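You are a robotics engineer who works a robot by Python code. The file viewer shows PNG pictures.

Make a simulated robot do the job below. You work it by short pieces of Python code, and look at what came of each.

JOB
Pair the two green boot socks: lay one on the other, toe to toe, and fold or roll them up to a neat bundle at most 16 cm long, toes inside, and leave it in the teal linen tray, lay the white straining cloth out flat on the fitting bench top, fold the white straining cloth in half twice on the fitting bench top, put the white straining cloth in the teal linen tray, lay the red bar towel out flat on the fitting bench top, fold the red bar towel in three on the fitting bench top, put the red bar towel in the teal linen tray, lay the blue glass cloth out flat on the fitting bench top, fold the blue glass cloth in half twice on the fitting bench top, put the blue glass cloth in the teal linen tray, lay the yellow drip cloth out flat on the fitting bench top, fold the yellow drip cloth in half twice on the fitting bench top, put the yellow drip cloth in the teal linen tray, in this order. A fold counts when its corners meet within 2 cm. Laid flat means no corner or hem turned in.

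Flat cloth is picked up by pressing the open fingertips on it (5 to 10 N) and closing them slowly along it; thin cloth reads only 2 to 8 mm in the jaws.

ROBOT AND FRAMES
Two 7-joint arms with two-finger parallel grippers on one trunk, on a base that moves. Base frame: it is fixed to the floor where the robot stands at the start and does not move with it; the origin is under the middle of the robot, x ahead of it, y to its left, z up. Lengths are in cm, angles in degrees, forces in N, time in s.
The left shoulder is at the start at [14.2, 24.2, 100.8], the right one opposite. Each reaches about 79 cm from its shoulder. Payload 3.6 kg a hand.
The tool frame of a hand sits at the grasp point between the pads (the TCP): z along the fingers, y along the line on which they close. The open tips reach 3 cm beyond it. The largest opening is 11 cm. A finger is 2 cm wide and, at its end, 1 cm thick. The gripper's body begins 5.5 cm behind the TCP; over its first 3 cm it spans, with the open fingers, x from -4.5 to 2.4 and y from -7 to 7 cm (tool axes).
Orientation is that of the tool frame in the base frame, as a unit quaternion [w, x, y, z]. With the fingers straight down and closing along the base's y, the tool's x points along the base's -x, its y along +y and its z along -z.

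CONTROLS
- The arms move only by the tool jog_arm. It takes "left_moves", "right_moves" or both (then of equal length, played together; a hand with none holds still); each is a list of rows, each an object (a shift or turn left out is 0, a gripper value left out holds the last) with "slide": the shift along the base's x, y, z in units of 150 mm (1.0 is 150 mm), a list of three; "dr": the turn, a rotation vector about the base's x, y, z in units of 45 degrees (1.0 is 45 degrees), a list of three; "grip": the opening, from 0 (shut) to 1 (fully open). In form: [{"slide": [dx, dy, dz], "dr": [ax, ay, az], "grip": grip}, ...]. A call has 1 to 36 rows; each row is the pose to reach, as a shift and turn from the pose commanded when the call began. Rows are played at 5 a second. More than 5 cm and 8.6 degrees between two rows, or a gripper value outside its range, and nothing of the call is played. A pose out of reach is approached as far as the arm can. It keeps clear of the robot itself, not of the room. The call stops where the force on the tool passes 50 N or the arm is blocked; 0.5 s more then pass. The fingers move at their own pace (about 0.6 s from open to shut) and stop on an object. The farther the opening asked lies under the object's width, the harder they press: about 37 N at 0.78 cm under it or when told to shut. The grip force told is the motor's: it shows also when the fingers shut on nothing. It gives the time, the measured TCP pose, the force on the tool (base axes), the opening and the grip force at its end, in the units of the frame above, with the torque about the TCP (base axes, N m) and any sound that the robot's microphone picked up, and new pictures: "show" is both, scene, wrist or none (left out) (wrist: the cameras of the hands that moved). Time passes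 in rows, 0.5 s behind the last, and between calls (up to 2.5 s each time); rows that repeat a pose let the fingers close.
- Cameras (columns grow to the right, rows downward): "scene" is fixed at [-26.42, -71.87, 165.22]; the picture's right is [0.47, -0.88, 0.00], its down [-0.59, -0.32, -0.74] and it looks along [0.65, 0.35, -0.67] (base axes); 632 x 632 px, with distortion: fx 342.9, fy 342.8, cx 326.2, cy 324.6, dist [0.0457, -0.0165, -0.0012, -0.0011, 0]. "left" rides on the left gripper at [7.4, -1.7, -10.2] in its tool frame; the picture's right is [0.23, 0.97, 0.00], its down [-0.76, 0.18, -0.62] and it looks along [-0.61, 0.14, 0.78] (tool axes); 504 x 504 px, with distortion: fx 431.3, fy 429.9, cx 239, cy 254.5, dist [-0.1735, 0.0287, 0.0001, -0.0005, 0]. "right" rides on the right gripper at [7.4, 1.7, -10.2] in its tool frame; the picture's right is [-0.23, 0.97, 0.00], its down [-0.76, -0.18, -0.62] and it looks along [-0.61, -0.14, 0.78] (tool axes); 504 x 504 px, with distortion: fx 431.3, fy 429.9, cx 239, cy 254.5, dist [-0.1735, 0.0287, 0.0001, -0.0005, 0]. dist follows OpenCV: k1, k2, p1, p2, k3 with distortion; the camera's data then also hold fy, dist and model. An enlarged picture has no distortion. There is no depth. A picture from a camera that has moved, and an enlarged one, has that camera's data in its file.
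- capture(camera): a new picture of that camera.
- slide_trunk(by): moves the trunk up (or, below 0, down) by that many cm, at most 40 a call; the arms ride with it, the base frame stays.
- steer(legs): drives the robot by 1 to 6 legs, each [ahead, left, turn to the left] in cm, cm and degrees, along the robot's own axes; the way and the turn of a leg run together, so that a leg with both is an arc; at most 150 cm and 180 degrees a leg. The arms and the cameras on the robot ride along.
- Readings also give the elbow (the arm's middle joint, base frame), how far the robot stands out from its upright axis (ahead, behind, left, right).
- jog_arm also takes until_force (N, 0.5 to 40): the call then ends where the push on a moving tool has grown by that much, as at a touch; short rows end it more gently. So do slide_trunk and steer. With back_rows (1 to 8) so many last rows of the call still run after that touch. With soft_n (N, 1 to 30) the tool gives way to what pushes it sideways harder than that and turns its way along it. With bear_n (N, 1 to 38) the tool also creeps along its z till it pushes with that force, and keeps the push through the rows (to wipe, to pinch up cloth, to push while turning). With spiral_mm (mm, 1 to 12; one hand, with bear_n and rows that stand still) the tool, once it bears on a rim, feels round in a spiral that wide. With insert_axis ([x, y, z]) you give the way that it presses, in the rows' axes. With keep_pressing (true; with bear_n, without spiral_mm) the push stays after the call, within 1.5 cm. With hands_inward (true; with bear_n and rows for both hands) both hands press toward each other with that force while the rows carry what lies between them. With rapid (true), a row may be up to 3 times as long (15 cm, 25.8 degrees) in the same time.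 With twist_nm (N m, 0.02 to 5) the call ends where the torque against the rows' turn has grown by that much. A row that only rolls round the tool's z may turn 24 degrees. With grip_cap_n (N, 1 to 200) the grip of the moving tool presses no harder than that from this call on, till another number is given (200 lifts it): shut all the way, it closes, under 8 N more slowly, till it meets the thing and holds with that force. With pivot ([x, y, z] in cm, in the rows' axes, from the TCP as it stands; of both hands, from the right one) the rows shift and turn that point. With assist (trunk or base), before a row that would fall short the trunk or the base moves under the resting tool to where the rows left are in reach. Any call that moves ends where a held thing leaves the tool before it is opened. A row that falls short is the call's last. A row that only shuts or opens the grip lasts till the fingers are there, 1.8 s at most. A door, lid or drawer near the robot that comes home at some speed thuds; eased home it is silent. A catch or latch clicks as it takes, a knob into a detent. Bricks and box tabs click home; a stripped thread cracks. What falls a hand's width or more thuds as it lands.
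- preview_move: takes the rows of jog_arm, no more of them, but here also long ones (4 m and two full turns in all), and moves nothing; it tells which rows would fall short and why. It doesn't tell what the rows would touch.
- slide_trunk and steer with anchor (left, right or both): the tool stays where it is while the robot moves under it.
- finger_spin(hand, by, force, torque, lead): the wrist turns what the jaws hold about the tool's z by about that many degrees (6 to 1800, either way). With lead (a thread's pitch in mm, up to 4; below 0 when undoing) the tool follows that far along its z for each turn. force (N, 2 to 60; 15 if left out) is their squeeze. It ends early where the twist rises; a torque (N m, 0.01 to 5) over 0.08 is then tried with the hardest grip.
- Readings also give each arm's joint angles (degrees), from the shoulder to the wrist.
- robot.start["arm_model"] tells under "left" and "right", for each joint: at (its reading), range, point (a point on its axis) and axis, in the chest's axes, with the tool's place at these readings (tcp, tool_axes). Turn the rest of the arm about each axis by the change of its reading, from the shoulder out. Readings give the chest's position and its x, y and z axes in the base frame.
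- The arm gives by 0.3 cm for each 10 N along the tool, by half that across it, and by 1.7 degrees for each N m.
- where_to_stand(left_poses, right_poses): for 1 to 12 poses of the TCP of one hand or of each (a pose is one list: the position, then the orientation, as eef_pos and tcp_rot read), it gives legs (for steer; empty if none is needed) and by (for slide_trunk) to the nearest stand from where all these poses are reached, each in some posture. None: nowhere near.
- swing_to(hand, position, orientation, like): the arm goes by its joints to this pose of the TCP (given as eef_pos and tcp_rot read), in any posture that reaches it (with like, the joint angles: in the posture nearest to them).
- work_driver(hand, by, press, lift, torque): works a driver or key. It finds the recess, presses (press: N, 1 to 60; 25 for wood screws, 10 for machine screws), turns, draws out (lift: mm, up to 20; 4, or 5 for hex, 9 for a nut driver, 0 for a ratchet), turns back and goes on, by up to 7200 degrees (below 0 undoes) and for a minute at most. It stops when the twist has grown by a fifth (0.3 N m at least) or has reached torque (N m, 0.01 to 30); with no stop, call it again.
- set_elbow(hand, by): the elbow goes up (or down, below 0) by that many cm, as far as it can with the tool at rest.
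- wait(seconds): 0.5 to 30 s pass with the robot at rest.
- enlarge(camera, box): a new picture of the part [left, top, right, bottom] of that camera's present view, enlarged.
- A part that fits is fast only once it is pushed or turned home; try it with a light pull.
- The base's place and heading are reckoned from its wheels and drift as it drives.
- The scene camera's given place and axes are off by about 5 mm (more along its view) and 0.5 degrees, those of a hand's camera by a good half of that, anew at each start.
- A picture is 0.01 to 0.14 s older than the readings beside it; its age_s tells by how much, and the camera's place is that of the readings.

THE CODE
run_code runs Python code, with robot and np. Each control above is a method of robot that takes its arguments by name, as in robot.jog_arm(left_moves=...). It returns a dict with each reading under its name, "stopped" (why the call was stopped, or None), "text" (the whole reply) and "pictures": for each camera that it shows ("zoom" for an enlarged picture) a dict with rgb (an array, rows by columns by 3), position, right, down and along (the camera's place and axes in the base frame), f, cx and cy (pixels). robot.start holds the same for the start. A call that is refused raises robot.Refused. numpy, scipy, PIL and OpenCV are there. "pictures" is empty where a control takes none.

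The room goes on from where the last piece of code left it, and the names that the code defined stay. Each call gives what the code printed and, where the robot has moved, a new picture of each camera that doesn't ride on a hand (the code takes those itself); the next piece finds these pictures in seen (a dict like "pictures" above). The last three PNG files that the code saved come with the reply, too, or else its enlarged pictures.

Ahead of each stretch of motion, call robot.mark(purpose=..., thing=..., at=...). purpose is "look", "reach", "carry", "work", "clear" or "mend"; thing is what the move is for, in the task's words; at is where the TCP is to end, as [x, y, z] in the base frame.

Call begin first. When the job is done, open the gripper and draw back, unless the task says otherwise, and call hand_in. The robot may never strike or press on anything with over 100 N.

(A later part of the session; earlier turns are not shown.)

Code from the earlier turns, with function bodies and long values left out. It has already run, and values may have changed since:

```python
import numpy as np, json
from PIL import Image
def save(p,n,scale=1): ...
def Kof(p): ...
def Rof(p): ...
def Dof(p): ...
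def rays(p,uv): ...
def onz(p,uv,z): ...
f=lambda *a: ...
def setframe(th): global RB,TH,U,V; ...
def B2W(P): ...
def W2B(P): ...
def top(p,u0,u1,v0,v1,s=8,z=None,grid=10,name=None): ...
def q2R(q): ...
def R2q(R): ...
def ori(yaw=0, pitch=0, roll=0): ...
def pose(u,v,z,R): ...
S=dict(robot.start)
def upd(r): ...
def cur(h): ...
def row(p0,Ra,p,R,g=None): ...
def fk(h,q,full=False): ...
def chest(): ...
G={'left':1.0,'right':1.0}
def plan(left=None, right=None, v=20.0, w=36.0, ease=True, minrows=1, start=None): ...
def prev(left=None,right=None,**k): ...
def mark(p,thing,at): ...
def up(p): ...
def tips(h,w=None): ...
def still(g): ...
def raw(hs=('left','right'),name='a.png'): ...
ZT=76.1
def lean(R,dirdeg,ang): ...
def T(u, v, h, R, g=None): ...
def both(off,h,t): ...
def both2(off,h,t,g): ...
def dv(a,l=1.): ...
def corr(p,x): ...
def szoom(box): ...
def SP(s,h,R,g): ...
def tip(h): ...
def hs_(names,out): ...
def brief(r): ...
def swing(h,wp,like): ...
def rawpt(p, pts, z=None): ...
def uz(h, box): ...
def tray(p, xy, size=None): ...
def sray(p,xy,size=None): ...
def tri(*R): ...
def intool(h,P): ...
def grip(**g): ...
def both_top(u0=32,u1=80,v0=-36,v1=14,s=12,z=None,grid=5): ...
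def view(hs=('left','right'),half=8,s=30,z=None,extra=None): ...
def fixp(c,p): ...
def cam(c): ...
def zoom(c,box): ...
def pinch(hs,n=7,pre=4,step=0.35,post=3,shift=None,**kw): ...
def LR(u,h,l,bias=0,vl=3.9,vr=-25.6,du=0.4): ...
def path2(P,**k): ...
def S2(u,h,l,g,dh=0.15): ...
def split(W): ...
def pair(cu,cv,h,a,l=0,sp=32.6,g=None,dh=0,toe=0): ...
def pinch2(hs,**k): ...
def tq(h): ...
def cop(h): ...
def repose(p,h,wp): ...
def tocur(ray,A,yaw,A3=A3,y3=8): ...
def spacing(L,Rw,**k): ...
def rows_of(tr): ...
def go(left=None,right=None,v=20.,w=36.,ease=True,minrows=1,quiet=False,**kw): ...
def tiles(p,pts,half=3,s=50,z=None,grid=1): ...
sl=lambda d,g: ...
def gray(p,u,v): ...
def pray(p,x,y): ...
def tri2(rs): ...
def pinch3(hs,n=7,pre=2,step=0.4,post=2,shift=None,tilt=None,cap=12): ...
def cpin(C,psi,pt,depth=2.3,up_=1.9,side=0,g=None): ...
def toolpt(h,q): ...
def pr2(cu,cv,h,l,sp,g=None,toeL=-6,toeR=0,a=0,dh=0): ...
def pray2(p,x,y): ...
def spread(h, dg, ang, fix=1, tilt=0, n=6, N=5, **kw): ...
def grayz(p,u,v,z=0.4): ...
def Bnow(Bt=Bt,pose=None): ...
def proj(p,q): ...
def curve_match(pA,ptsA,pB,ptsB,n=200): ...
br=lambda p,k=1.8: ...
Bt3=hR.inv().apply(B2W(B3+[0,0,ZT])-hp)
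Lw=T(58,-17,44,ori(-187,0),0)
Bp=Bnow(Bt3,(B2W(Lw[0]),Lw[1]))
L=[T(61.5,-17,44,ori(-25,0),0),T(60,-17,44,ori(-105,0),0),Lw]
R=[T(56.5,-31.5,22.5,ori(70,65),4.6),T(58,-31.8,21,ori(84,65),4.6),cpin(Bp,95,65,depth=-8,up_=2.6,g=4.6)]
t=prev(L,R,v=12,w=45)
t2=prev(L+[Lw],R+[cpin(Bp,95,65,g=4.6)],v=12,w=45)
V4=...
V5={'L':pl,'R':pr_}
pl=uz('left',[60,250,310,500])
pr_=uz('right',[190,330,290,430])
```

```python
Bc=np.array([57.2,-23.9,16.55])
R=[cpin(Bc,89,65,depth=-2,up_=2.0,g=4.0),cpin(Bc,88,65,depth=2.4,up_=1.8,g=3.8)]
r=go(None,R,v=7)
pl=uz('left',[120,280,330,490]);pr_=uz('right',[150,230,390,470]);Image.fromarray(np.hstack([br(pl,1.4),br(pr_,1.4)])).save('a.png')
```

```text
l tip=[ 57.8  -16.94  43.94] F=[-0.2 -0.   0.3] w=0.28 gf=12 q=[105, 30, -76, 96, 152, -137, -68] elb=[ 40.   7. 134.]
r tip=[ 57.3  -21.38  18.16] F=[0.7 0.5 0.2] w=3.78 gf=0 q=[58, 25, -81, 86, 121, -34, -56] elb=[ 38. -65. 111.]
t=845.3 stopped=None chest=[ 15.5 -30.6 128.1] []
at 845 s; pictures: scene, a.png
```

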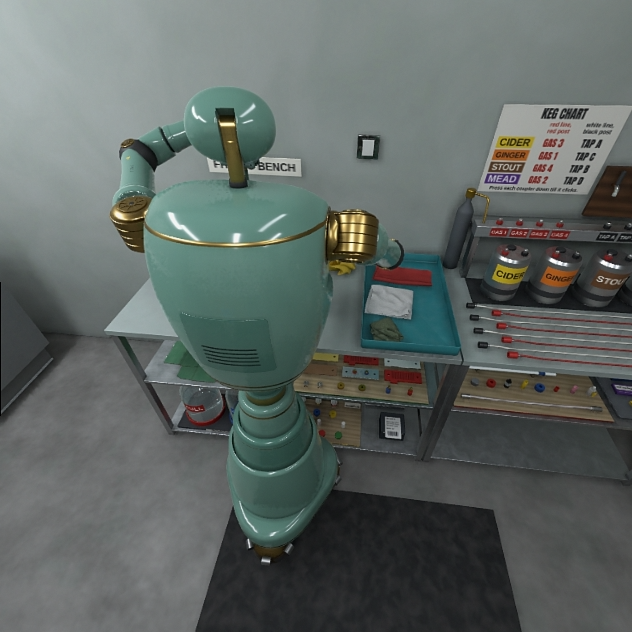

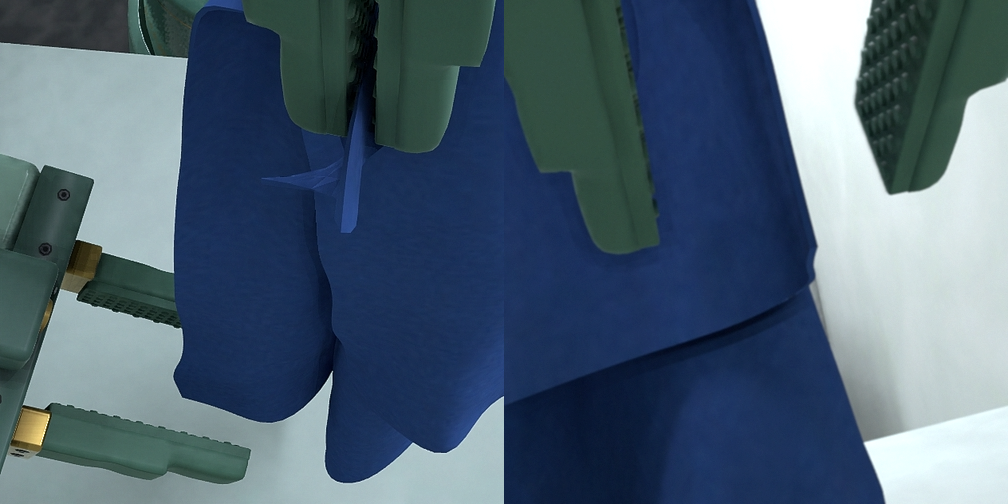

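```python
r=upd(robot.jog_arm(right_moves=[still(2.4/11),still(1.2/11),still(0),still(0)],grip_cap_n=13));G['right']=0;brief(r)
pl=uz('left',[120,280,330,490]);pr_=uz('right',[150,230,390,470]);Image.fromarray(np.hstack([br(pl,1.4),br(pr_,1.4)])).save('a.png')
```

```text
l tip=[ 57.81 -16.94  43.94] F=[-0.6  0.   0.3] w=0.28 gf=11 q=[105, 30, -76, 96, 152, -137, -68] elb=[ 40.   7. 134.]
r tip=[ 57.35 -21.38  18.11] F=[ 0.1 -0.4  0.3] w=0.22 gf=15 q=[59, 25, -81, 86, 121, -34, -55] elb=[ 38. -65. 111.]
t=848.3 stopped=None chest=[ 15.5 -30.6 128.1] ['left_mean force: [0.09, -0.01, -0.24]', 'right_mean force: [0.0, -0.03, -0.23]']
at 848 s; pictures: scene, a.png
```

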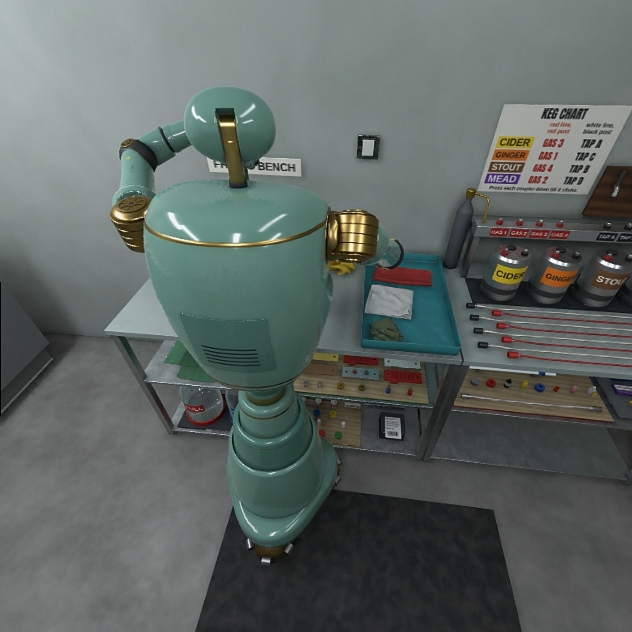

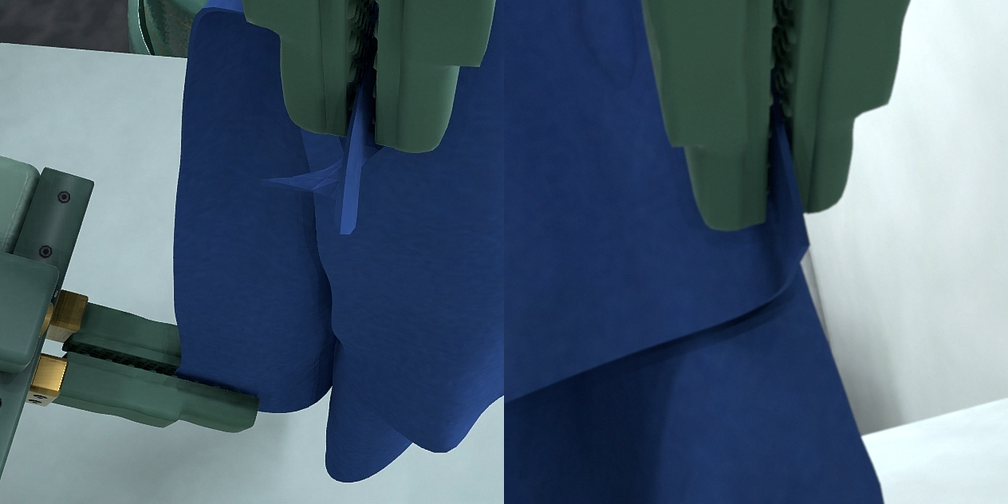

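```python
mark('work','blue glass cloth',[50,-41,ZT+36])
L=[T(56.5,-17,40.5,ori(-165,0),0),T(53,-17.3,36,ori(-125,0),0),T(49,-17.8,33,ori(-90,0),0)]
R=[T(57,-28,22,ori(88,55),0),T(53.5,-36.5,28.5,ori(89,28),0),T(49,-40.8,33,ori(90,3),0)]
t=prev(L,R,v=12,w=35)
if 'every' in t:
    r=go(L,R,v=12,w=35)
    ps={h:cam(h) for h in('left','right')};Image.fromarray(np.hstack([br(ps[h],1.3) for h in ps])).save('a.png')
```

```text
15 rows: every row is in reach
l tip=[ 48.96 -17.64  32.99] F=[ 0.4 -0.6 -0.6] w=0.28 gf=11 q=[110, 37, -99, 122, 131, -102, 25] elb=[ 39.  10. 134.]
r tip=[ 49.02 -40.9   33.21] F=[ 0.3  0.5 -0.3] w=0.22 gf=15 q=[120, 34, -110, 123, 129, -85, 19] elb=[ 39. -70. 139.]
t=851.9 stopped=None chest=[ 15.5 -30.7 128. ] []
at 852 s; pictures: scene, a.png
```

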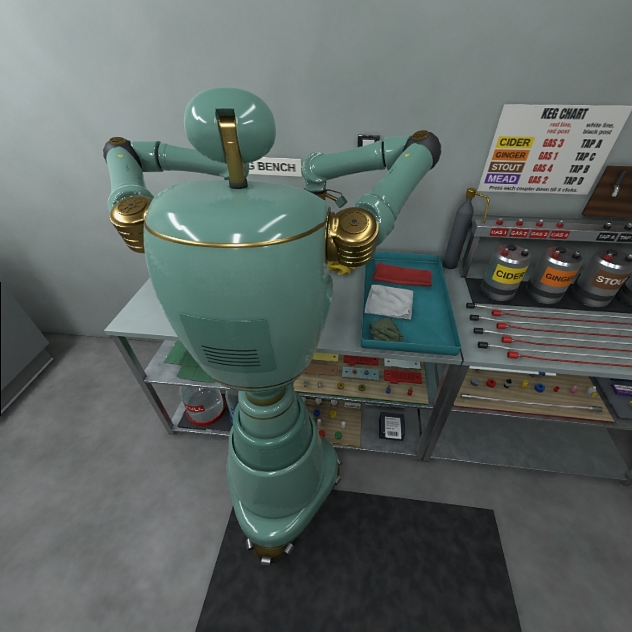

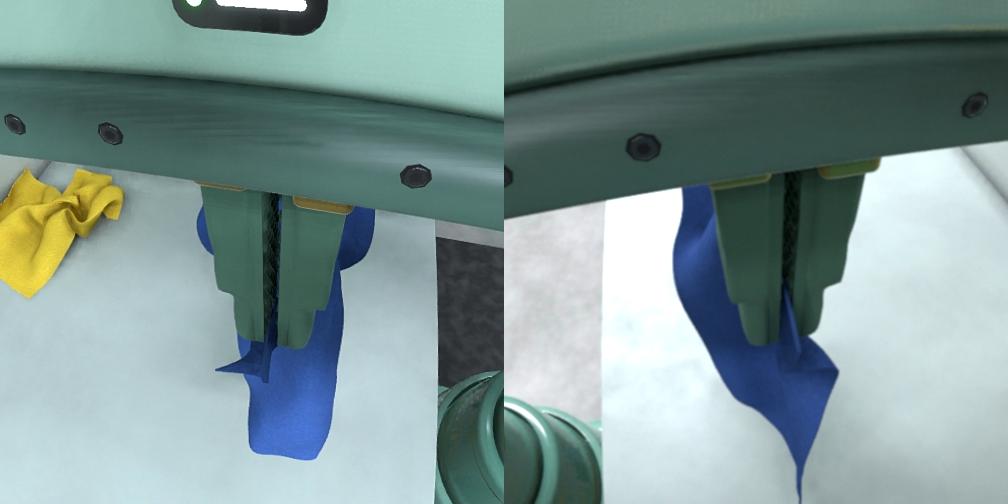

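```python
W=[pr2(49,-29.3,33,0,31,0,toeL=0,toeR=3)]
r=go(*split(W),v=2.2,ease=False,until_force=1.6)
print(np.linalg.norm(tip('left')-tip('right')))
ps={h:cam(h) for h in('left','right')};Image.fromarray(np.hstack([br(ps[h],1.3) for h in ps])).save('a.png')
```

```text
l tip=[ 49.03 -13.85  32.79] F=[-0.2 -1.4 -0.3] w=0.28 gf=11 q=[110, 45, -99, 125, 130, -103, 21] elb=[ 36.  14. 134.]
r tip=[ 49.06 -44.6   32.96] F=[-0.5  0.3 -0.7] w=0.22 gf=15 q=[120, 41, -111, 126, 128, -87, 16] elb=[ 37. -73. 138.]
t=857.1 stopped=None chest=[ 15.5 -30.7 128. ] []
30.74573552049063
at 857 s; pictures: scene, a.png
```

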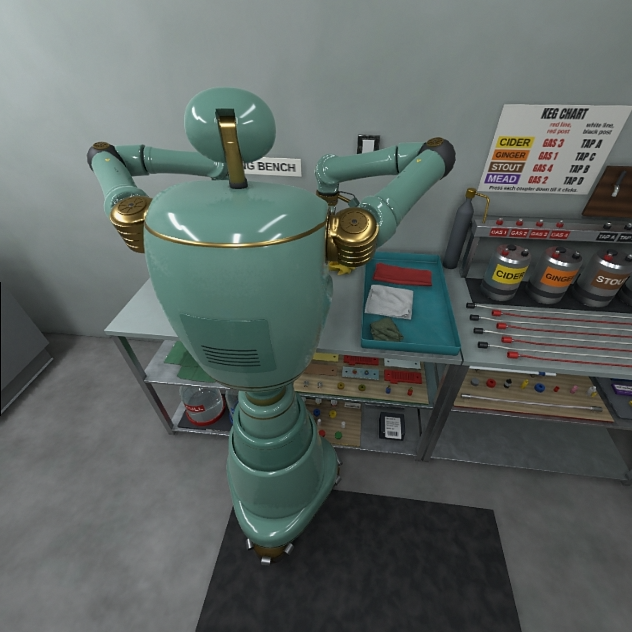

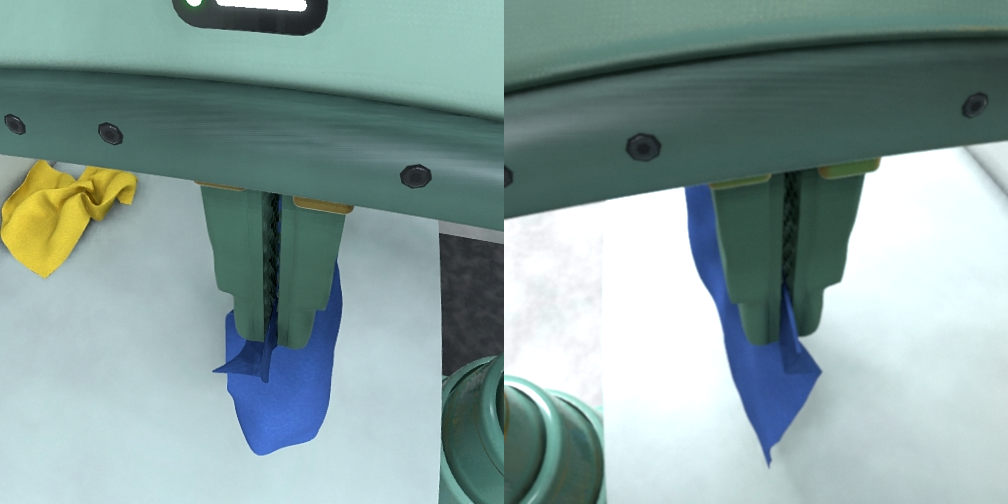

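```python
W=[pr2(49,-29.3,33,0,35.5,0,toeL=0,toeR=3)]
r=go(*split(W),v=1.6,ease=False,until_force=1.6)
print(np.linalg.norm(tip('left')-tip('right')))
pl=uz('left',[150,250,400,500]);pr_=uz('right',[130,230,390,490]);Image.fromarray(np.hstack([br(pl,1.3),br(pr_,1.3)])).save('a.png')
```

```text
l tip=[ 48.92 -13.61  32.89] F=[-0.6 -0.3  0.5] w=0.28 gf=11 q=[110, 45, -99, 125, 130, -103, 21] elb=[ 36.  14. 134.]
r tip=[ 48.98 -44.93  32.82] F=[-0.2  1.2 -0.1] w=0.22 gf=15 q=[120, 42, -111, 126, 128, -87, 16] elb=[ 37. -73. 138.]
t=859.9 stopped=stopped in row 3 (left hand): the force on the tool changed by as much as was asked; the commanded pose now lies on the row's line, as far along as the tool got chest=[ 15.5 -30.7 128. ] ["stopped in row 3 (left hand): the force on the tool changed by as much as was asked; the commanded pose now lies on the row's line, as far along as the tool got"]
31.31739470214741
at 860 s; pictures: scene, a.png
```

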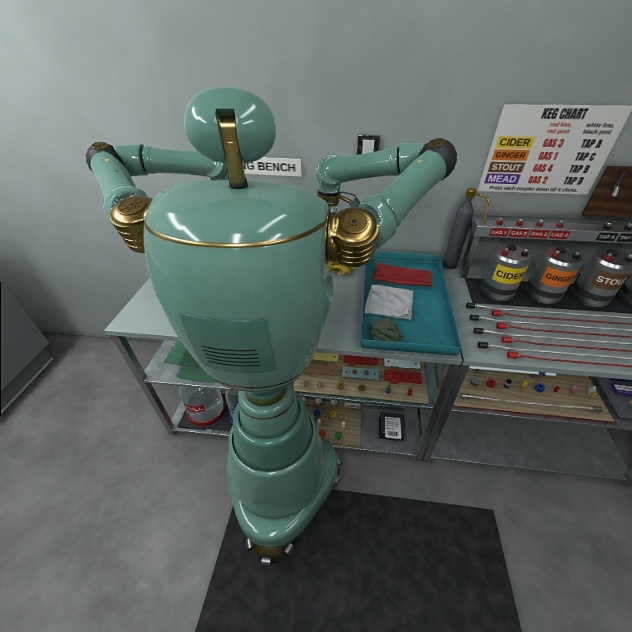

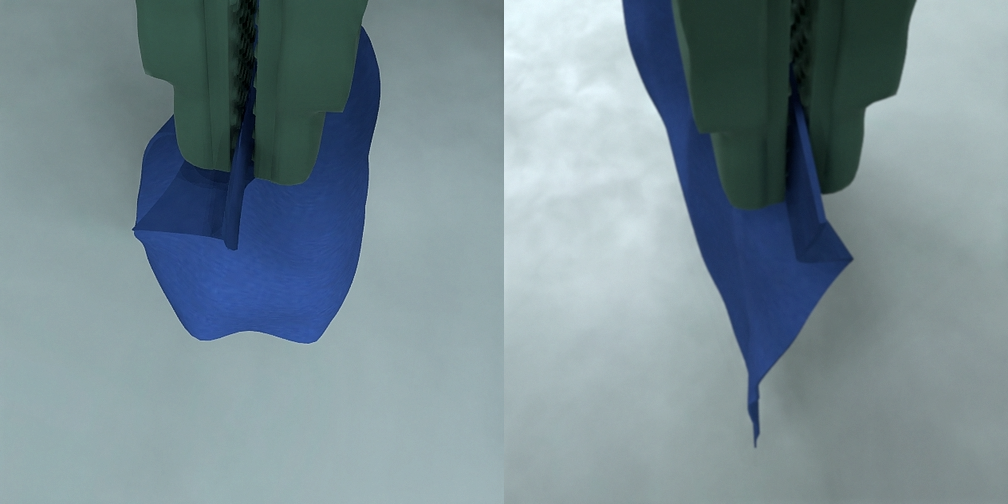

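```python
for xy in [(175,115),(145,150),(137,232),(165,295),(200,340),(250,331),(315,343),(355,260),(370,160),(380,90),(365,30)]:
    o,d=tray(pl,xy);print(xy,[(o+d*(ZT+hh-o[2])/d[2])[:2].round(1).tolist() for hh in (6,12,20,28)])
for xy in [(755,447),(750,385),(700,270),(660,130),(625,10),(852,260),(800,340)]:
    o,d=tray(pr_,(xy[0]-504,xy[1]));print(xy,[(o+d*(ZT+hh-o[2])/d[2])[:2].round(1).tolist() for hh in (2,6,12,20,28)])
ps={h:cam(h) for h in('left','right')};Image.fromarray(np.hstack([br(ps[h],1.3) for h in ps])).save('a.png')
for q in [(53,-15,8),(54,-18,8),(49,-12,6),(45,-25,6)]:print(q,proj(ps['left'],q),proj(ps['right'],q)+[504,0])
pl2=uz('left',[200,310,310,420]);Image.fromarray(br(pl2,1.6)).save('b.png')
```

```text
(175, 115) [[56.1, -28.4], [54.9, -25.1], [53.2, -20.7], [51.5, -16.3]]
(145, 150) [[57.2, -25.9], [55.7, -22.9], [53.8, -19.1], [51.9, -15.2]]
(137, 232) [[56.2, -21.2], [54.9, -19.0], [53.2, -16.0], [51.5, -13.1]]
(165, 295) [[53.8, -18.4], [52.9, -16.6], [51.7, -14.2], [50.4, -11.8]]
(200, 340) [[51.6, -16.7], [51.0, -15.2], [50.2, -13.1], [49.4, -11.0]]
(250, 331) [[49.4, -17.7], [49.1, -16.0], [48.8, -13.7], [48.4, -11.5]]
(315, 343) [[46.2, -17.9], [46.4, -16.1], [46.7, -13.8], [47.0, -11.6]]
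(355, 260) [[44.9, -22.3], [45.3, -19.9], [45.8, -16.7], [46.4, -13.6]]
(370, 160) [[44.8, -28.1], [45.2, -24.9], [45.8, -20.5], [46.4, -16.2]]
(380, 90) [[44.8, -32.8], [45.2, -28.8], [45.8, -23.6], [46.4, -18.3]]
(365, 30) [[46.2, -37.0], [46.4, -32.4], [46.7, -26.3], [47.0, -20.2]]
(755, 447) [[48.2, -42.8], [48.1, -43.7], [47.9, -45.1], [47.6, -47.0], [47.4, -48.9]]
(750, 385) [[48.6, -39.8], [48.5, -41.0], [48.2, -42.8], [47.9, -45.3], [47.5, -47.7]]
(700, 270) [[47.2, -32.7], [47.1, -34.6], [47.1, -37.4], [47.0, -41.1], [47.0, -44.9]]
(660, 130) [[46.3, -22.2], [46.3, -25.1], [46.4, -29.3], [46.5, -35.0], [46.6, -40.6]]
(625, 10) [[45.2, -10.5], [45.4, -14.4], [45.6, -20.2], [45.9, -28.0], [46.2, -35.9]]
(852, 260) [[56.1, -34.3], [55.3, -36.0], [54.0, -38.6], [52.3, -42.0], [50.6, -45.5]]
(800, 340) [[51.9, -38.1], [51.4, -39.5], [50.7, -41.5], [49.8, -44.3], [48.9, -47.0]]
(53, -15, 8) [227. 437.] [749. 217.]
(54, -18, 8) [225. 402.] [762. 232.]
(49, -12, 6) [264. 486.] [715. 217.]
(45, -25, 6) [333. 361.] [698. 303.]
at 863 s; pictures: a.png, b.png
```

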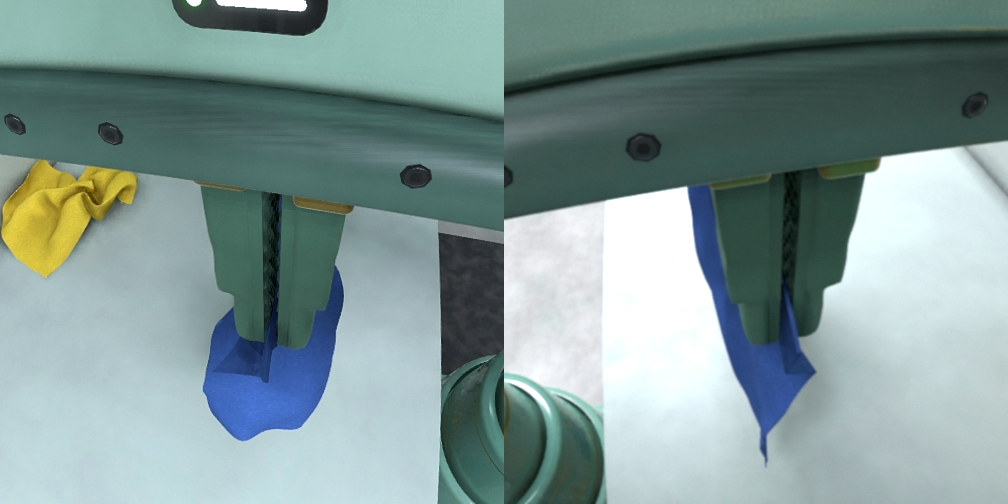

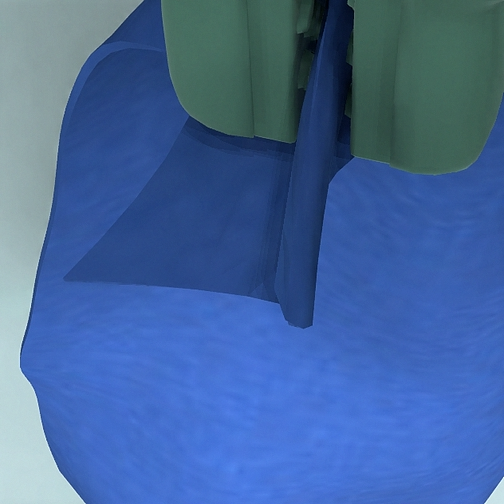

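```python
def pr3_(cu,h,l,sp=30.2,Y=-90,toeL=0,toeR=3,g=None,cv=-29.3,lL=None,dhL=0):
    return T(cu,cv+sp/2,h+dhL,lean(ori(Y,toeL),0,l if lL is None else lL),g),T(cu,cv-sp/2,h,lean(ori(90,toeR),0,l),g)
W=[pr3_(45,33.5,-6,Y=-60,g=0),pr3_(41,34,-12,Y=-25,g=0)]
t=prev(*split(W),v=8,w=30)
if 'every' in t:
    r=go(*split(W),v=8,w=30)
    ps={h:cam(h) for h in('left','right')};Image.fromarray(np.hstack([br(ps[h],1.3) for h in ps])).save('a.png')
```

```text
13 rows: every row is in reach
l tip=[ 41.04 -14.52  34.23] F=[-0.6 -4.8 -0.5] w=0.46 gf=13 q=[126, 42, -113, 132, 144, -91, 81] elb=[ 35.  13. 139.]
r tip=[ 40.86 -44.45  34.12] F=[ 0.5  4.1 -0.7] w=0.22 gf=15 q=[123, 42, -110, 133, 142, -88, 19] elb=[ 37. -73. 139.]
t=865.7 stopped=None chest=[ 15.5 -30.7 128. ] []
at 866 s; pictures: scene, a.png
```

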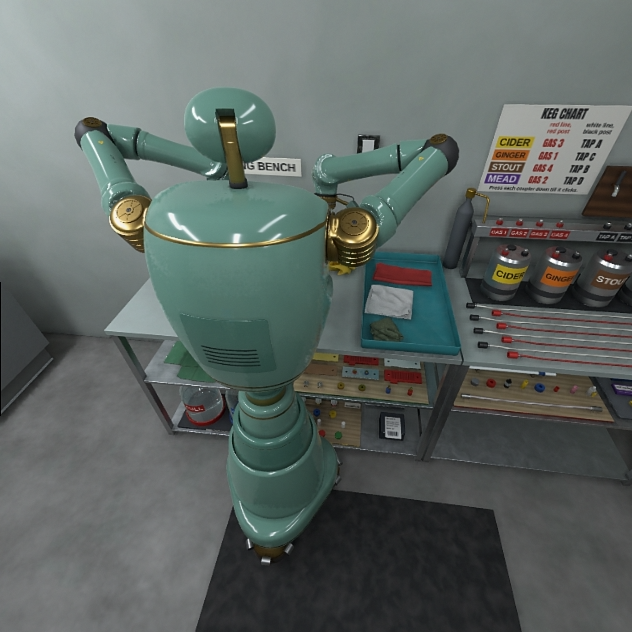

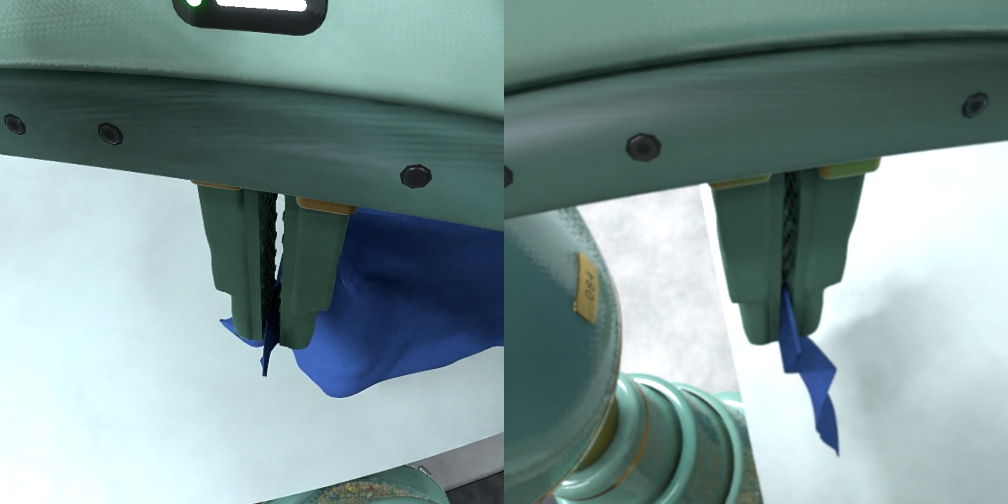

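```python
W=[pr3_(41,34,-12,Y=-25,g=0,sp=28.9)]
r=go(*split(W),v=4,minrows=2)
ps={h:cam(h) for h in('left','right')};Image.fromarray(np.hstack([br(ps[h],1.3) for h in ps])).save('a.png')
pl=uz('left',[200,190,504,494]);Image.fromarray(br(pl,1.5)).save('b.png')
for q in [(41,-13,6),(41,-17,6),(41,-25,5),(41,-35,5),(46,-15,7)]:print(q,proj(ps['left'],q),proj(ps['right'],q)+[504,0])
```

```text
l tip=[ 41.18 -14.62  33.89] F=[ 1.3 -2.1  0.2] w=0.33 gf=10 q=[125, 42, -113, 132, 143, -90, 81] elb=[ 35.  13. 139.]
r tip=[ 41.19 -43.86  33.93] F=[ 0.6  0.6 -0.5] w=0.22 gf=15 q=[122, 41, -110, 132, 142, -88, 19] elb=[ 37. -72. 139.]
t=868.4 stopped=None chest=[ 15.5 -30.7 128. ] []
(41, -13, 6) [242. 411.] [762. 224.]
(41, -17, 6) [284. 402.] [769. 246.]
(41, -25, 5) [361. 386.] [787. 302.]
(41, -35, 5) [449. 364.] [811. 380.]
(46, -15, 7) [253. 354.] [802. 217.]
at 869 s; pictures: scene, a.png, b.png
```

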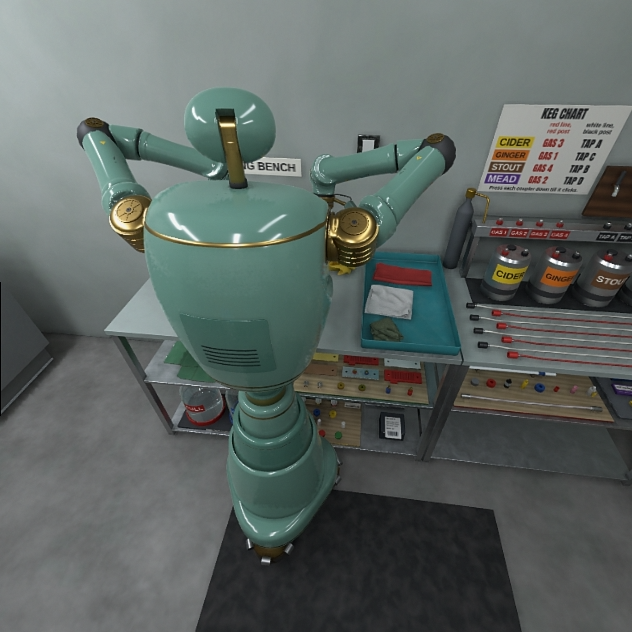

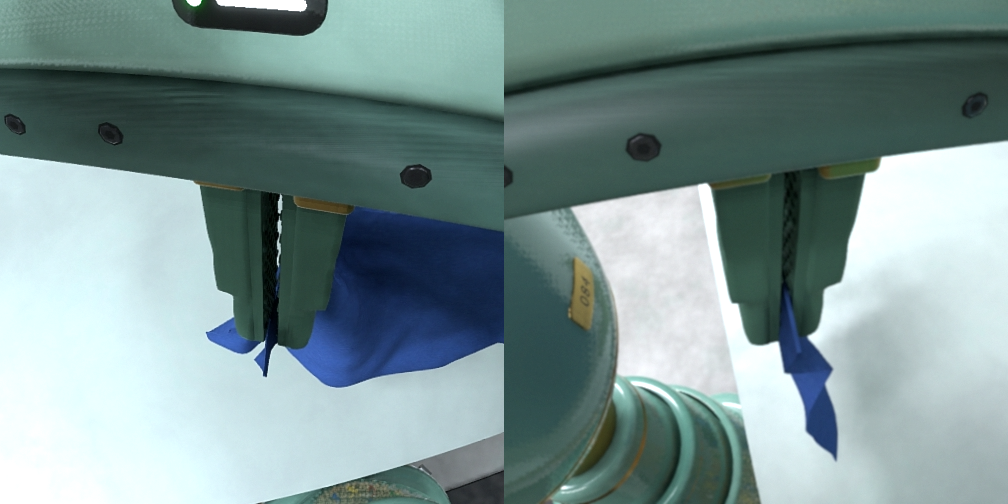

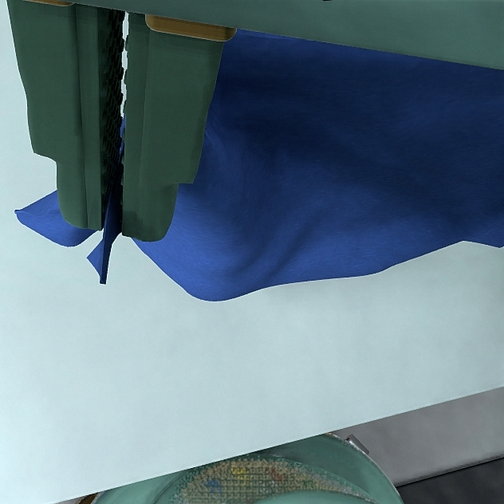

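```python
for xy in [(207,332),(233,318),(245,352),(290,348),(335,387),(380,373),(440,365),(480,345)]:
    o,d=tray(ps['left'],xy);print(xy,[(o+d*(ZT+hh-o[2])/d[2])[:2].round(1).tolist() for hh in (2,6,10,20)])
o,d=tray(ps['right'],(836-504,460));print([(o+d*(ZT+hh-o[2])/d[2])[:2].round(1).tolist() for hh in (0,2,4,6,10)])
pl=uz('left',[195,260,335,400]);pr_=uz('right',[230,270,420,470]);Image.fromarray(np.hstack([br(pl,1.5),br(pr_,1.5)])).save('a.png')
print(S['stands out'])
```

```text
(207, 332) [[50.4, -10.8], [49.2, -10.9], [48.1, -11.1], [45.1, -11.5]]
(233, 318) [[51.5, -13.9], [50.2, -13.8], [48.9, -13.6], [45.8, -13.3]]
(245, 352) [[47.4, -14.5], [46.5, -14.3], [45.6, -14.1], [43.3, -13.7]]
(290, 348) [[46.9, -19.4], [46.1, -18.8], [45.2, -18.2], [43.0, -16.7]]
(335, 387) [[41.8, -23.1], [41.4, -22.2], [40.9, -21.3], [39.9, -19.0]]
(380, 373) [[42.2, -28.3], [41.7, -27.0], [41.2, -25.6], [40.1, -22.2]]
(440, 365) [[41.4, -35.4], [41.0, -33.4], [40.6, -31.4], [39.6, -26.5]]
(480, 345) [[42.4, -41.1], [41.9, -38.6], [41.5, -36.2], [40.2, -30.0]]
[[40.9, -42.2], [41.0, -42.6], [41.0, -43.1], [41.0, -43.5], [41.1, -44.3]]
[43.0, 30.1, 50.0, 49.5]
at 869 s; pictures: a.png
```

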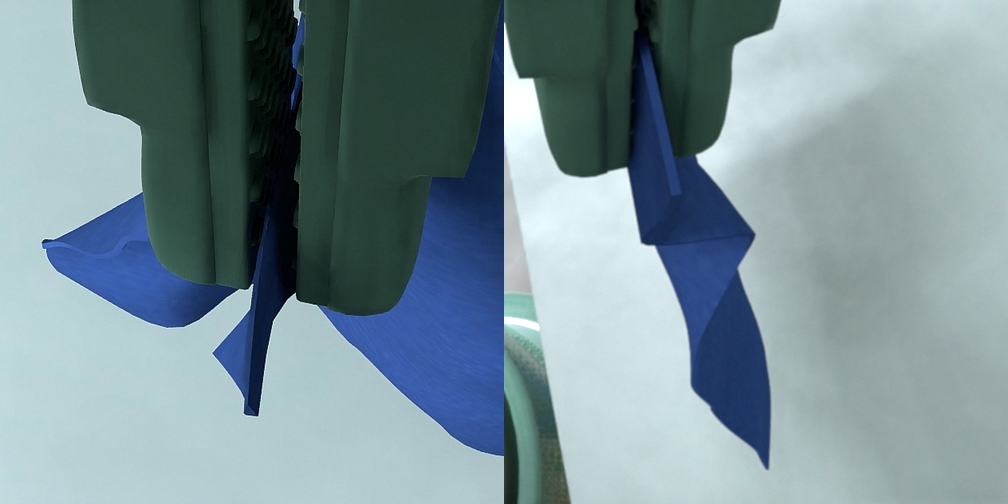

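```python
W=[pr3_(35.5,33.5,-15,Y=-15,g=0,sp=28.4,cv=-26.5),pr3_(30.5,32,-17,Y=-5,g=0,sp=28.0,cv=-24)]
t=prev(*split(W),v=8,w=30)
W2=W+[pr3_(30,23,-17,Y=-5,g=0,sp=28,cv=-31),pr3_(30,16,-17,Y=-5,g=0,sp=28,cv=-32)]
t2=prev(*split(W2),v=8,w=30)
if 'every' in t:
    r=go(*split(W),v=8,w=30)
    ps={h:cam(h) for h in('left','right')};Image.fromarray(np.hstack([br(ps[h],1.3) for h in ps])).save('a.png')
```

```text
9 rows: left hand would fall short: row 9 (row 9: joint 4 at its end (1 is at the shoulder); short by 0.5 cm and 1.0 degrees; the last pose is in reach with the trunk moved by 5.0 cm; with assist the robot looks for a place from which the rows are in reach)
right hand would fall short: row 7, 8, 9 (row 7: the arm would meet the robot's body; short by 0.8 cm and 0.0 degrees; the last pose is in reach with the trunk moved by 15.0 cm; with assist the robot looks for a place from which the rows are in reach)
21 rows: left hand would fall short: row 8, 9, 10, 14, 15, 16, 17, 18, 19, 20, 21 (row 8: joint 4 at its end (1 is at the shoulder); short by 0.4 cm and 1.0 degrees; the last pose is in reach with the trunk moved by 5.0 cm; with assist the robot looks for a place from which the rows are in reach)
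right hand would fall short: row 7, 8, 9, 10, 11, 12, 13, 14, 15, 16, 17, 18, 19, 20, 21 (row 7: the arm would meet the robot's body; short by 1.2 cm and 0.0 degrees; another posture of the arm reaches the last pose; with assist the robot looks for a place from which the rows are in reach)
at 869 s; pictures: scene
```

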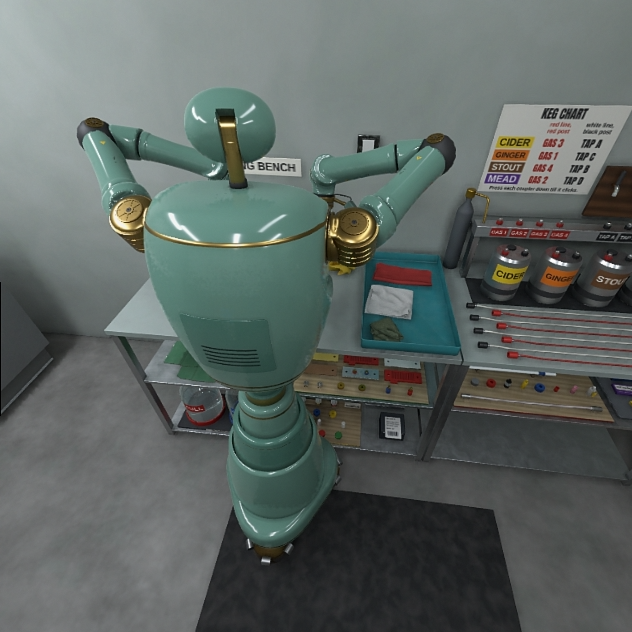

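```python
r=upd(robot.steer(legs=[[-7.5,0,0]]));brief(r)
W=[pr3_(31,31,-14,Y=-10,g=0,sp=28.0,cv=-27,dhL=-1),pr3_(29,24,-15,Y=-5,g=0,sp=28,cv=-32,dhL=-1),pr3_(29,14,-15,Y=-5,g=0,sp=28,cv=-33)]
t=prev(*split(W),v=8,w=30)
ps={h:cam(h) for h in('left','right')};Image.fromarray(np.hstack([br(ps[h],1.3) for h in ps])).save('a.png')
```

```text
l tip=[ 39.38 -15.64  33.83] F=[-0.3 -3.7  0.8] w=0.34 gf=11 q=[125, 41, -113, 134, 143, -91, 81] elb=[ 35.  11. 139.]
r tip=[ 39.31 -45.14  33.87] F=[ 0.   1.9 -0.8] w=0.22 gf=15 q=[122, 41, -110, 134, 142, -88, 19] elb=[ 37. -74. 139.]
t=871.0 stopped=stopped in leg 1: the robot was blocked (no touch is felt but through what it carries); the commanded pose is now the measured one chest=[ 15.  -31.7 128. ] ['stopped in leg 1: the robot was blocked (no touch is felt but through what it carries); the commanded pose is now the measured one']
19 rows: left hand would fall short: row 11, 12, 13, 14, 15, 16, 17, 18, 19 (row 11: the arm would meet the robot's body; short by 1.7 cm and 1.0 degrees; the last pose is in reach with the trunk moved by 5.0 cm; with assist the robot looks for a place from which the rows are in reach)
right hand would fall short: row 6, 7, 8, 9 (row 6: the arm would meet the robot's body; short by 0.7 cm and 0.0 degrees; another posture of the arm reaches the last pose; with assist the robot looks for a place from which the rows are in reach)
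at 871 s; pictures: scene, a.png
```

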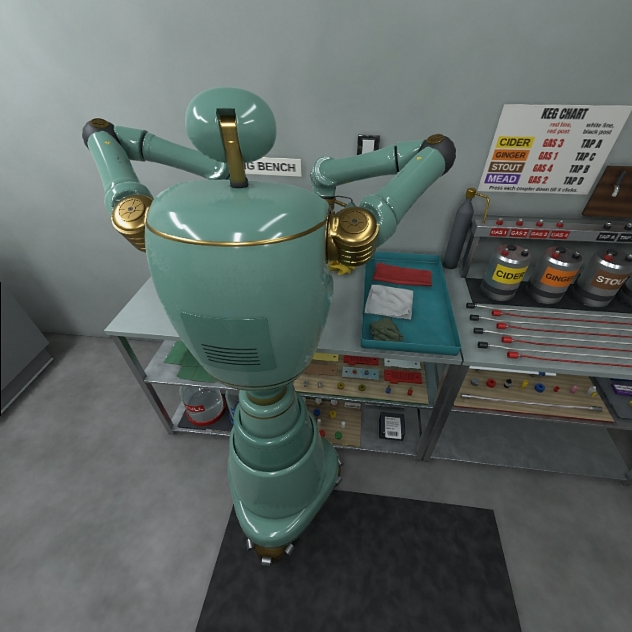

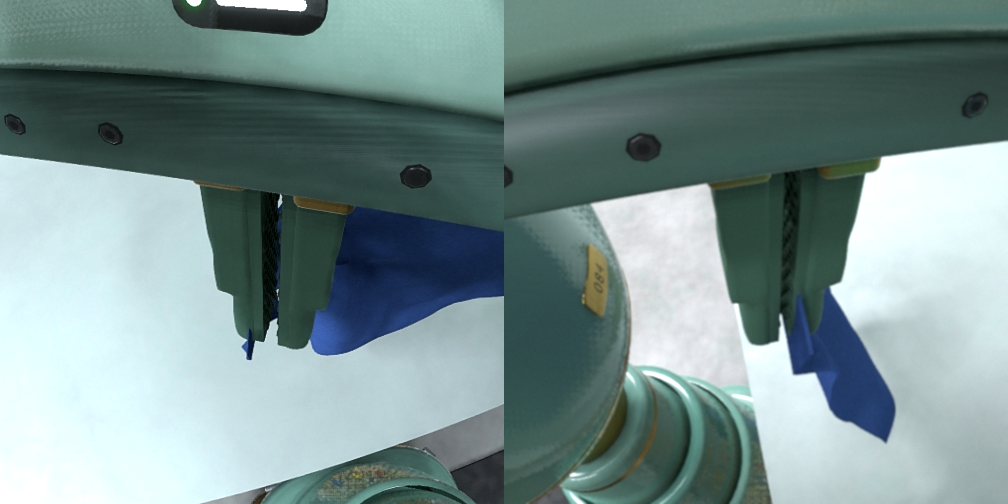

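```python
print(r['text'][:2500])
pl=uz('left',[195,260,335,400]);pr_=uz('right',[230,270,420,470]);Image.fromarray(np.hstack([br(pl,1.5),br(pr_,1.5)])).save('a.png')
ps={h:cam(h) for h in('left','right')};Image.fromarray(np.hstack([br(ps[h],1.3) for h in ps])).save('b.png')
```

```text
time: 871.0
left_eef_pos: [42.99, 0.41, 112.86]
left_tcp_rot: [-0.103, 0.056, 0.993, -0.032]
left_contact_force: [1.1, -3.5, 0.8]
left_torque: [0.05, -0.04, -0.04]
left_gripper_width: 0.34
left_grasp_force: 10.7
left_joint angles: [124.9, 41.3, -113.2, 133.8, 143.0, -90.7, 80.9]
left_elbow: [28.58, 23.82, 139.44]
right_eef_pos: [54.01, -27.0, 112.9]
right_tcp_rot: [0.077, 0.831, -0.545, -0.08]
right_contact_force: [-0.7, 1.8, -0.8]
right_torque: [0.04, -0.04, -0.04]
right_gripper_width: 0.22
right_grasp_force: 15.4
right_joint angles: [122.1, 40.9, -109.7, 133.8, 141.7, -87.7, 18.9]
right_elbow: [61.62, -54.74, 138.58]
trunk travel left (down, up): [-39.2, 37.1]
robot x, y, heading: [19.5, -25.7, 22.0]
stands out: [41.5, 29.3, 49.5, 49.9]
chest position: [25.73, -23.76, 128.01]
chest axes: [[0.9205, 0.3765, -0.1051], [-0.3782, 0.9257, 0.0032], [0.0985, 0.0368, 0.9945]]
stops so far: 2, the hardest at 82 N
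stopped in leg 1: the robot was blocked (no touch is felt but through what it carries); the commanded pose is now the measured one
at 875 s; pictures: a.png, b.png
```

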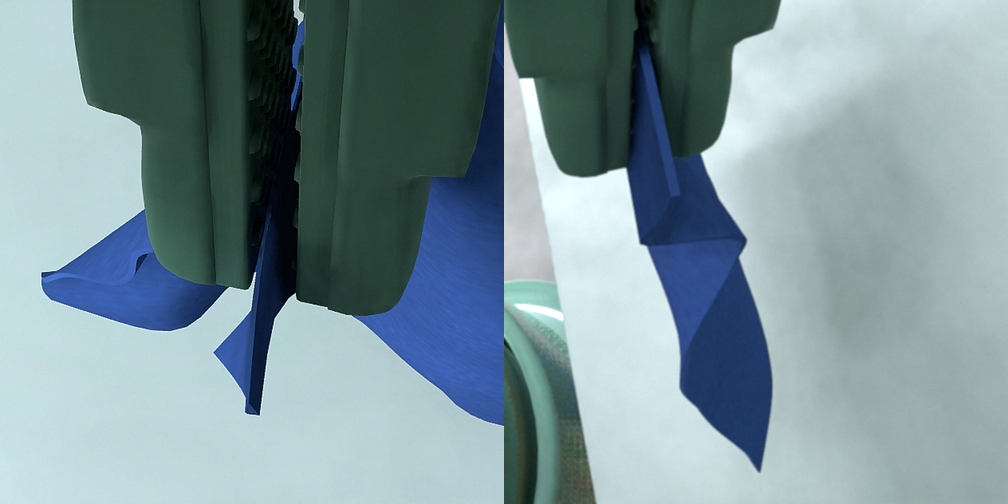

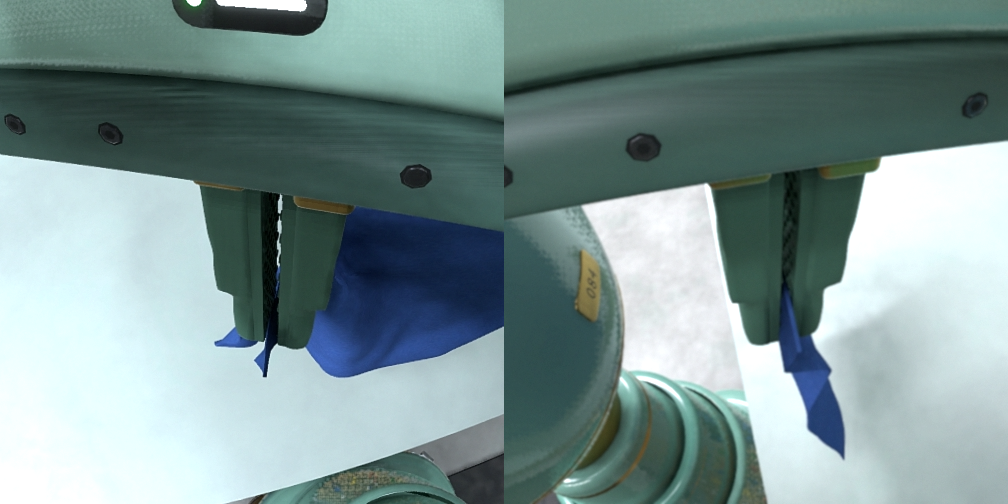

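```python
pz=zoom('scene',[190,420,400,630]);Image.fromarray(np.clip(pz['rgb']*1.5,0,255).astype('u1')).save('a.png')
sc=cam('scene');top(sc,-60,50,-110,30,s=6,z=0,grid=10,name='b.png')
r=upd(robot.wait(seconds=0.5));brief(r);print(S['robot x, y, heading'])
```

```text
l tip=[ 40.76 -14.97  33.57] F=[-0.7 -2.2 -0.4] w=0.35 gf=11 q=[125, 42, -113, 132, 143, -91, 81] elb=[ 35.  12. 140.]
r tip=[ 40.56 -44.66  33.7 ] F=[0.9 1.7 0. ] w=0.22 gf=15 q=[122, 41, -110, 132, 141, -88, 18] elb=[ 36. -74. 138.]
t=878.7 stopped=None chest=[ 15.4 -31.  128. ] ['left_mean force: [0.37, -2.5, -0.28]', 'right_mean force: [-0.25, 2.0, -0.5]']
[19.83, -25.77, 22.2]
at 879 s; pictures: scene, a.png, b.png
```

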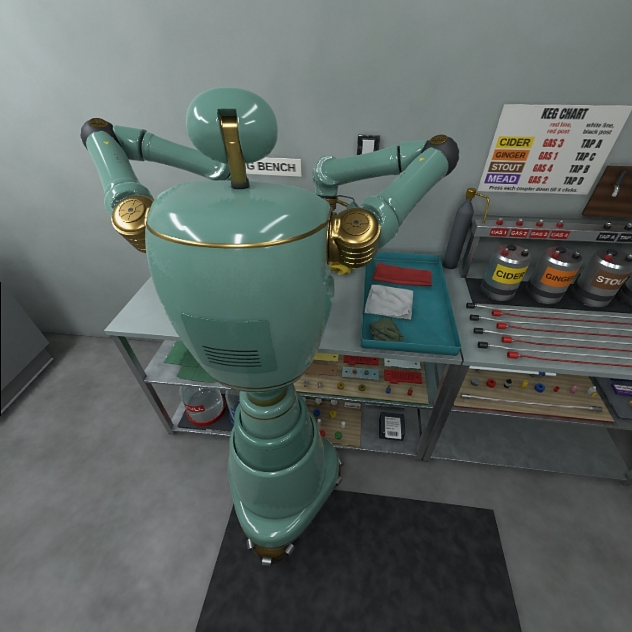

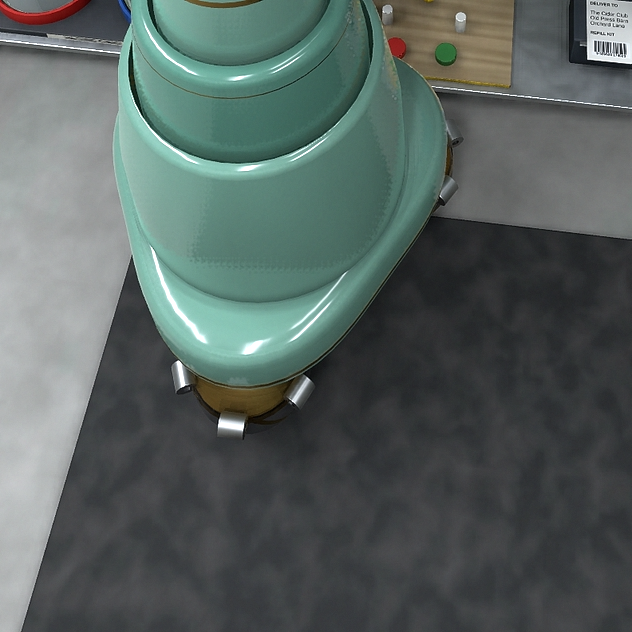

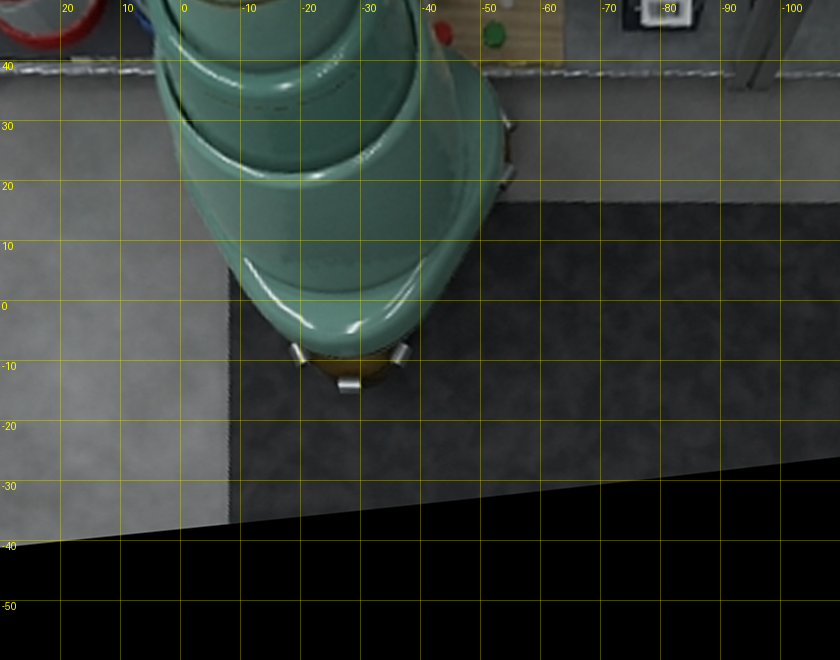

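```python
mark('work','blue glass cloth',[42,-31,ZT+4])
W1=[pr3_(56,34,0,Y=-22,g=0,sp=28.5,cv=-27),pr3_(73,33,10,Y=-20,g=0,sp=28.4,cv=-24)]
W2=[pr3_(70,28,10,Y=-20,g=0,sp=28.4,cv=-26.5),pr3_(65,23,10,Y=-20,g=0,sp=28.4,cv=-29),pr3_(57,15.5,10,Y=-25,g=0,sp=28.5,cv=-30.5)]
W3=[pr3_(49,8,10,Y=-35,g=0,sp=28.9,cv=-31),pr3_(42,2,10,Y=-45,g=0,sp=29.2,cv=-31)]
t=prev(*split(W1+W2+W3),v=14,w=30)
if 'every' in t:
    r=go(*split(W1),v=13,w=30)
    ps={h:cam(h) for h in('left','right')};Image.fromarray(np.hstack([br(ps[h],1.3) for h in ps])).save('a.png')
```

```text
29 rows: every row is in reach
l tip=[ 73.13 -10.14  33.07] F=[-0.5 -1.  -0.8] w=0.30 gf=10 q=[109, 29, -106, 71, 125, -92, 48] elb=[ 41.   6. 134.]
r tip=[ 73.22 -38.58  32.98] F=[0.7 1.9 0.9] w=0.22 gf=15 q=[107, 13, -103, 62, 126, -92, -15] elb=[ 44. -59. 133.]
t=883.1 stopped=None chest=[ 15.3 -31.  127.8] []
at 883 s; pictures: scene, a.png
```

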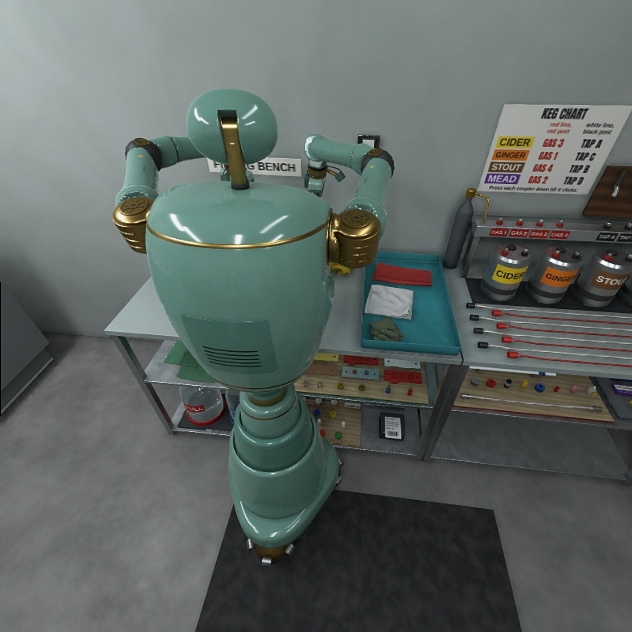

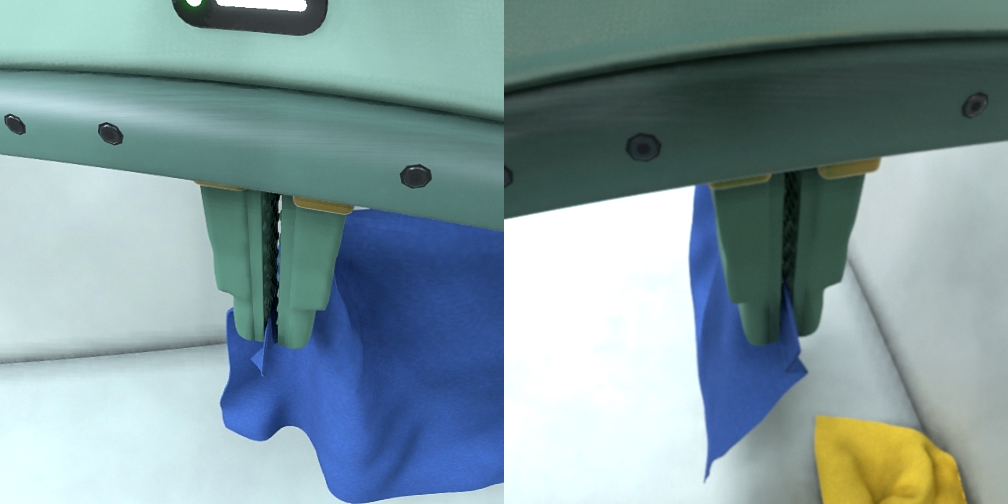

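```python
r=go(*split(W2),v=10,w=30)
ps=both_top(40,88,-54,0,s=10,grid=5)
```

```text
l tip=[ 56.93 -16.28  15.55] F=[ 0.3 -0.9 -0.2] w=0.30 gf=9 q=[97, 33, -119, 108, 90, -72, 78] elb=[ 41.   7. 128.]
r tip=[ 56.76 -44.6   15.52] F=[ 0.4 -0.5 -0.5] w=0.22 gf=15 q=[95, 34, -117, 110, 88, -71, 12] elb=[ 41. -70. 127.]
t=889.9 stopped=None chest=[ 15.3 -31.1 128.2] []
at 890 s; pictures: scene, t2.png, a.png, b.png
```

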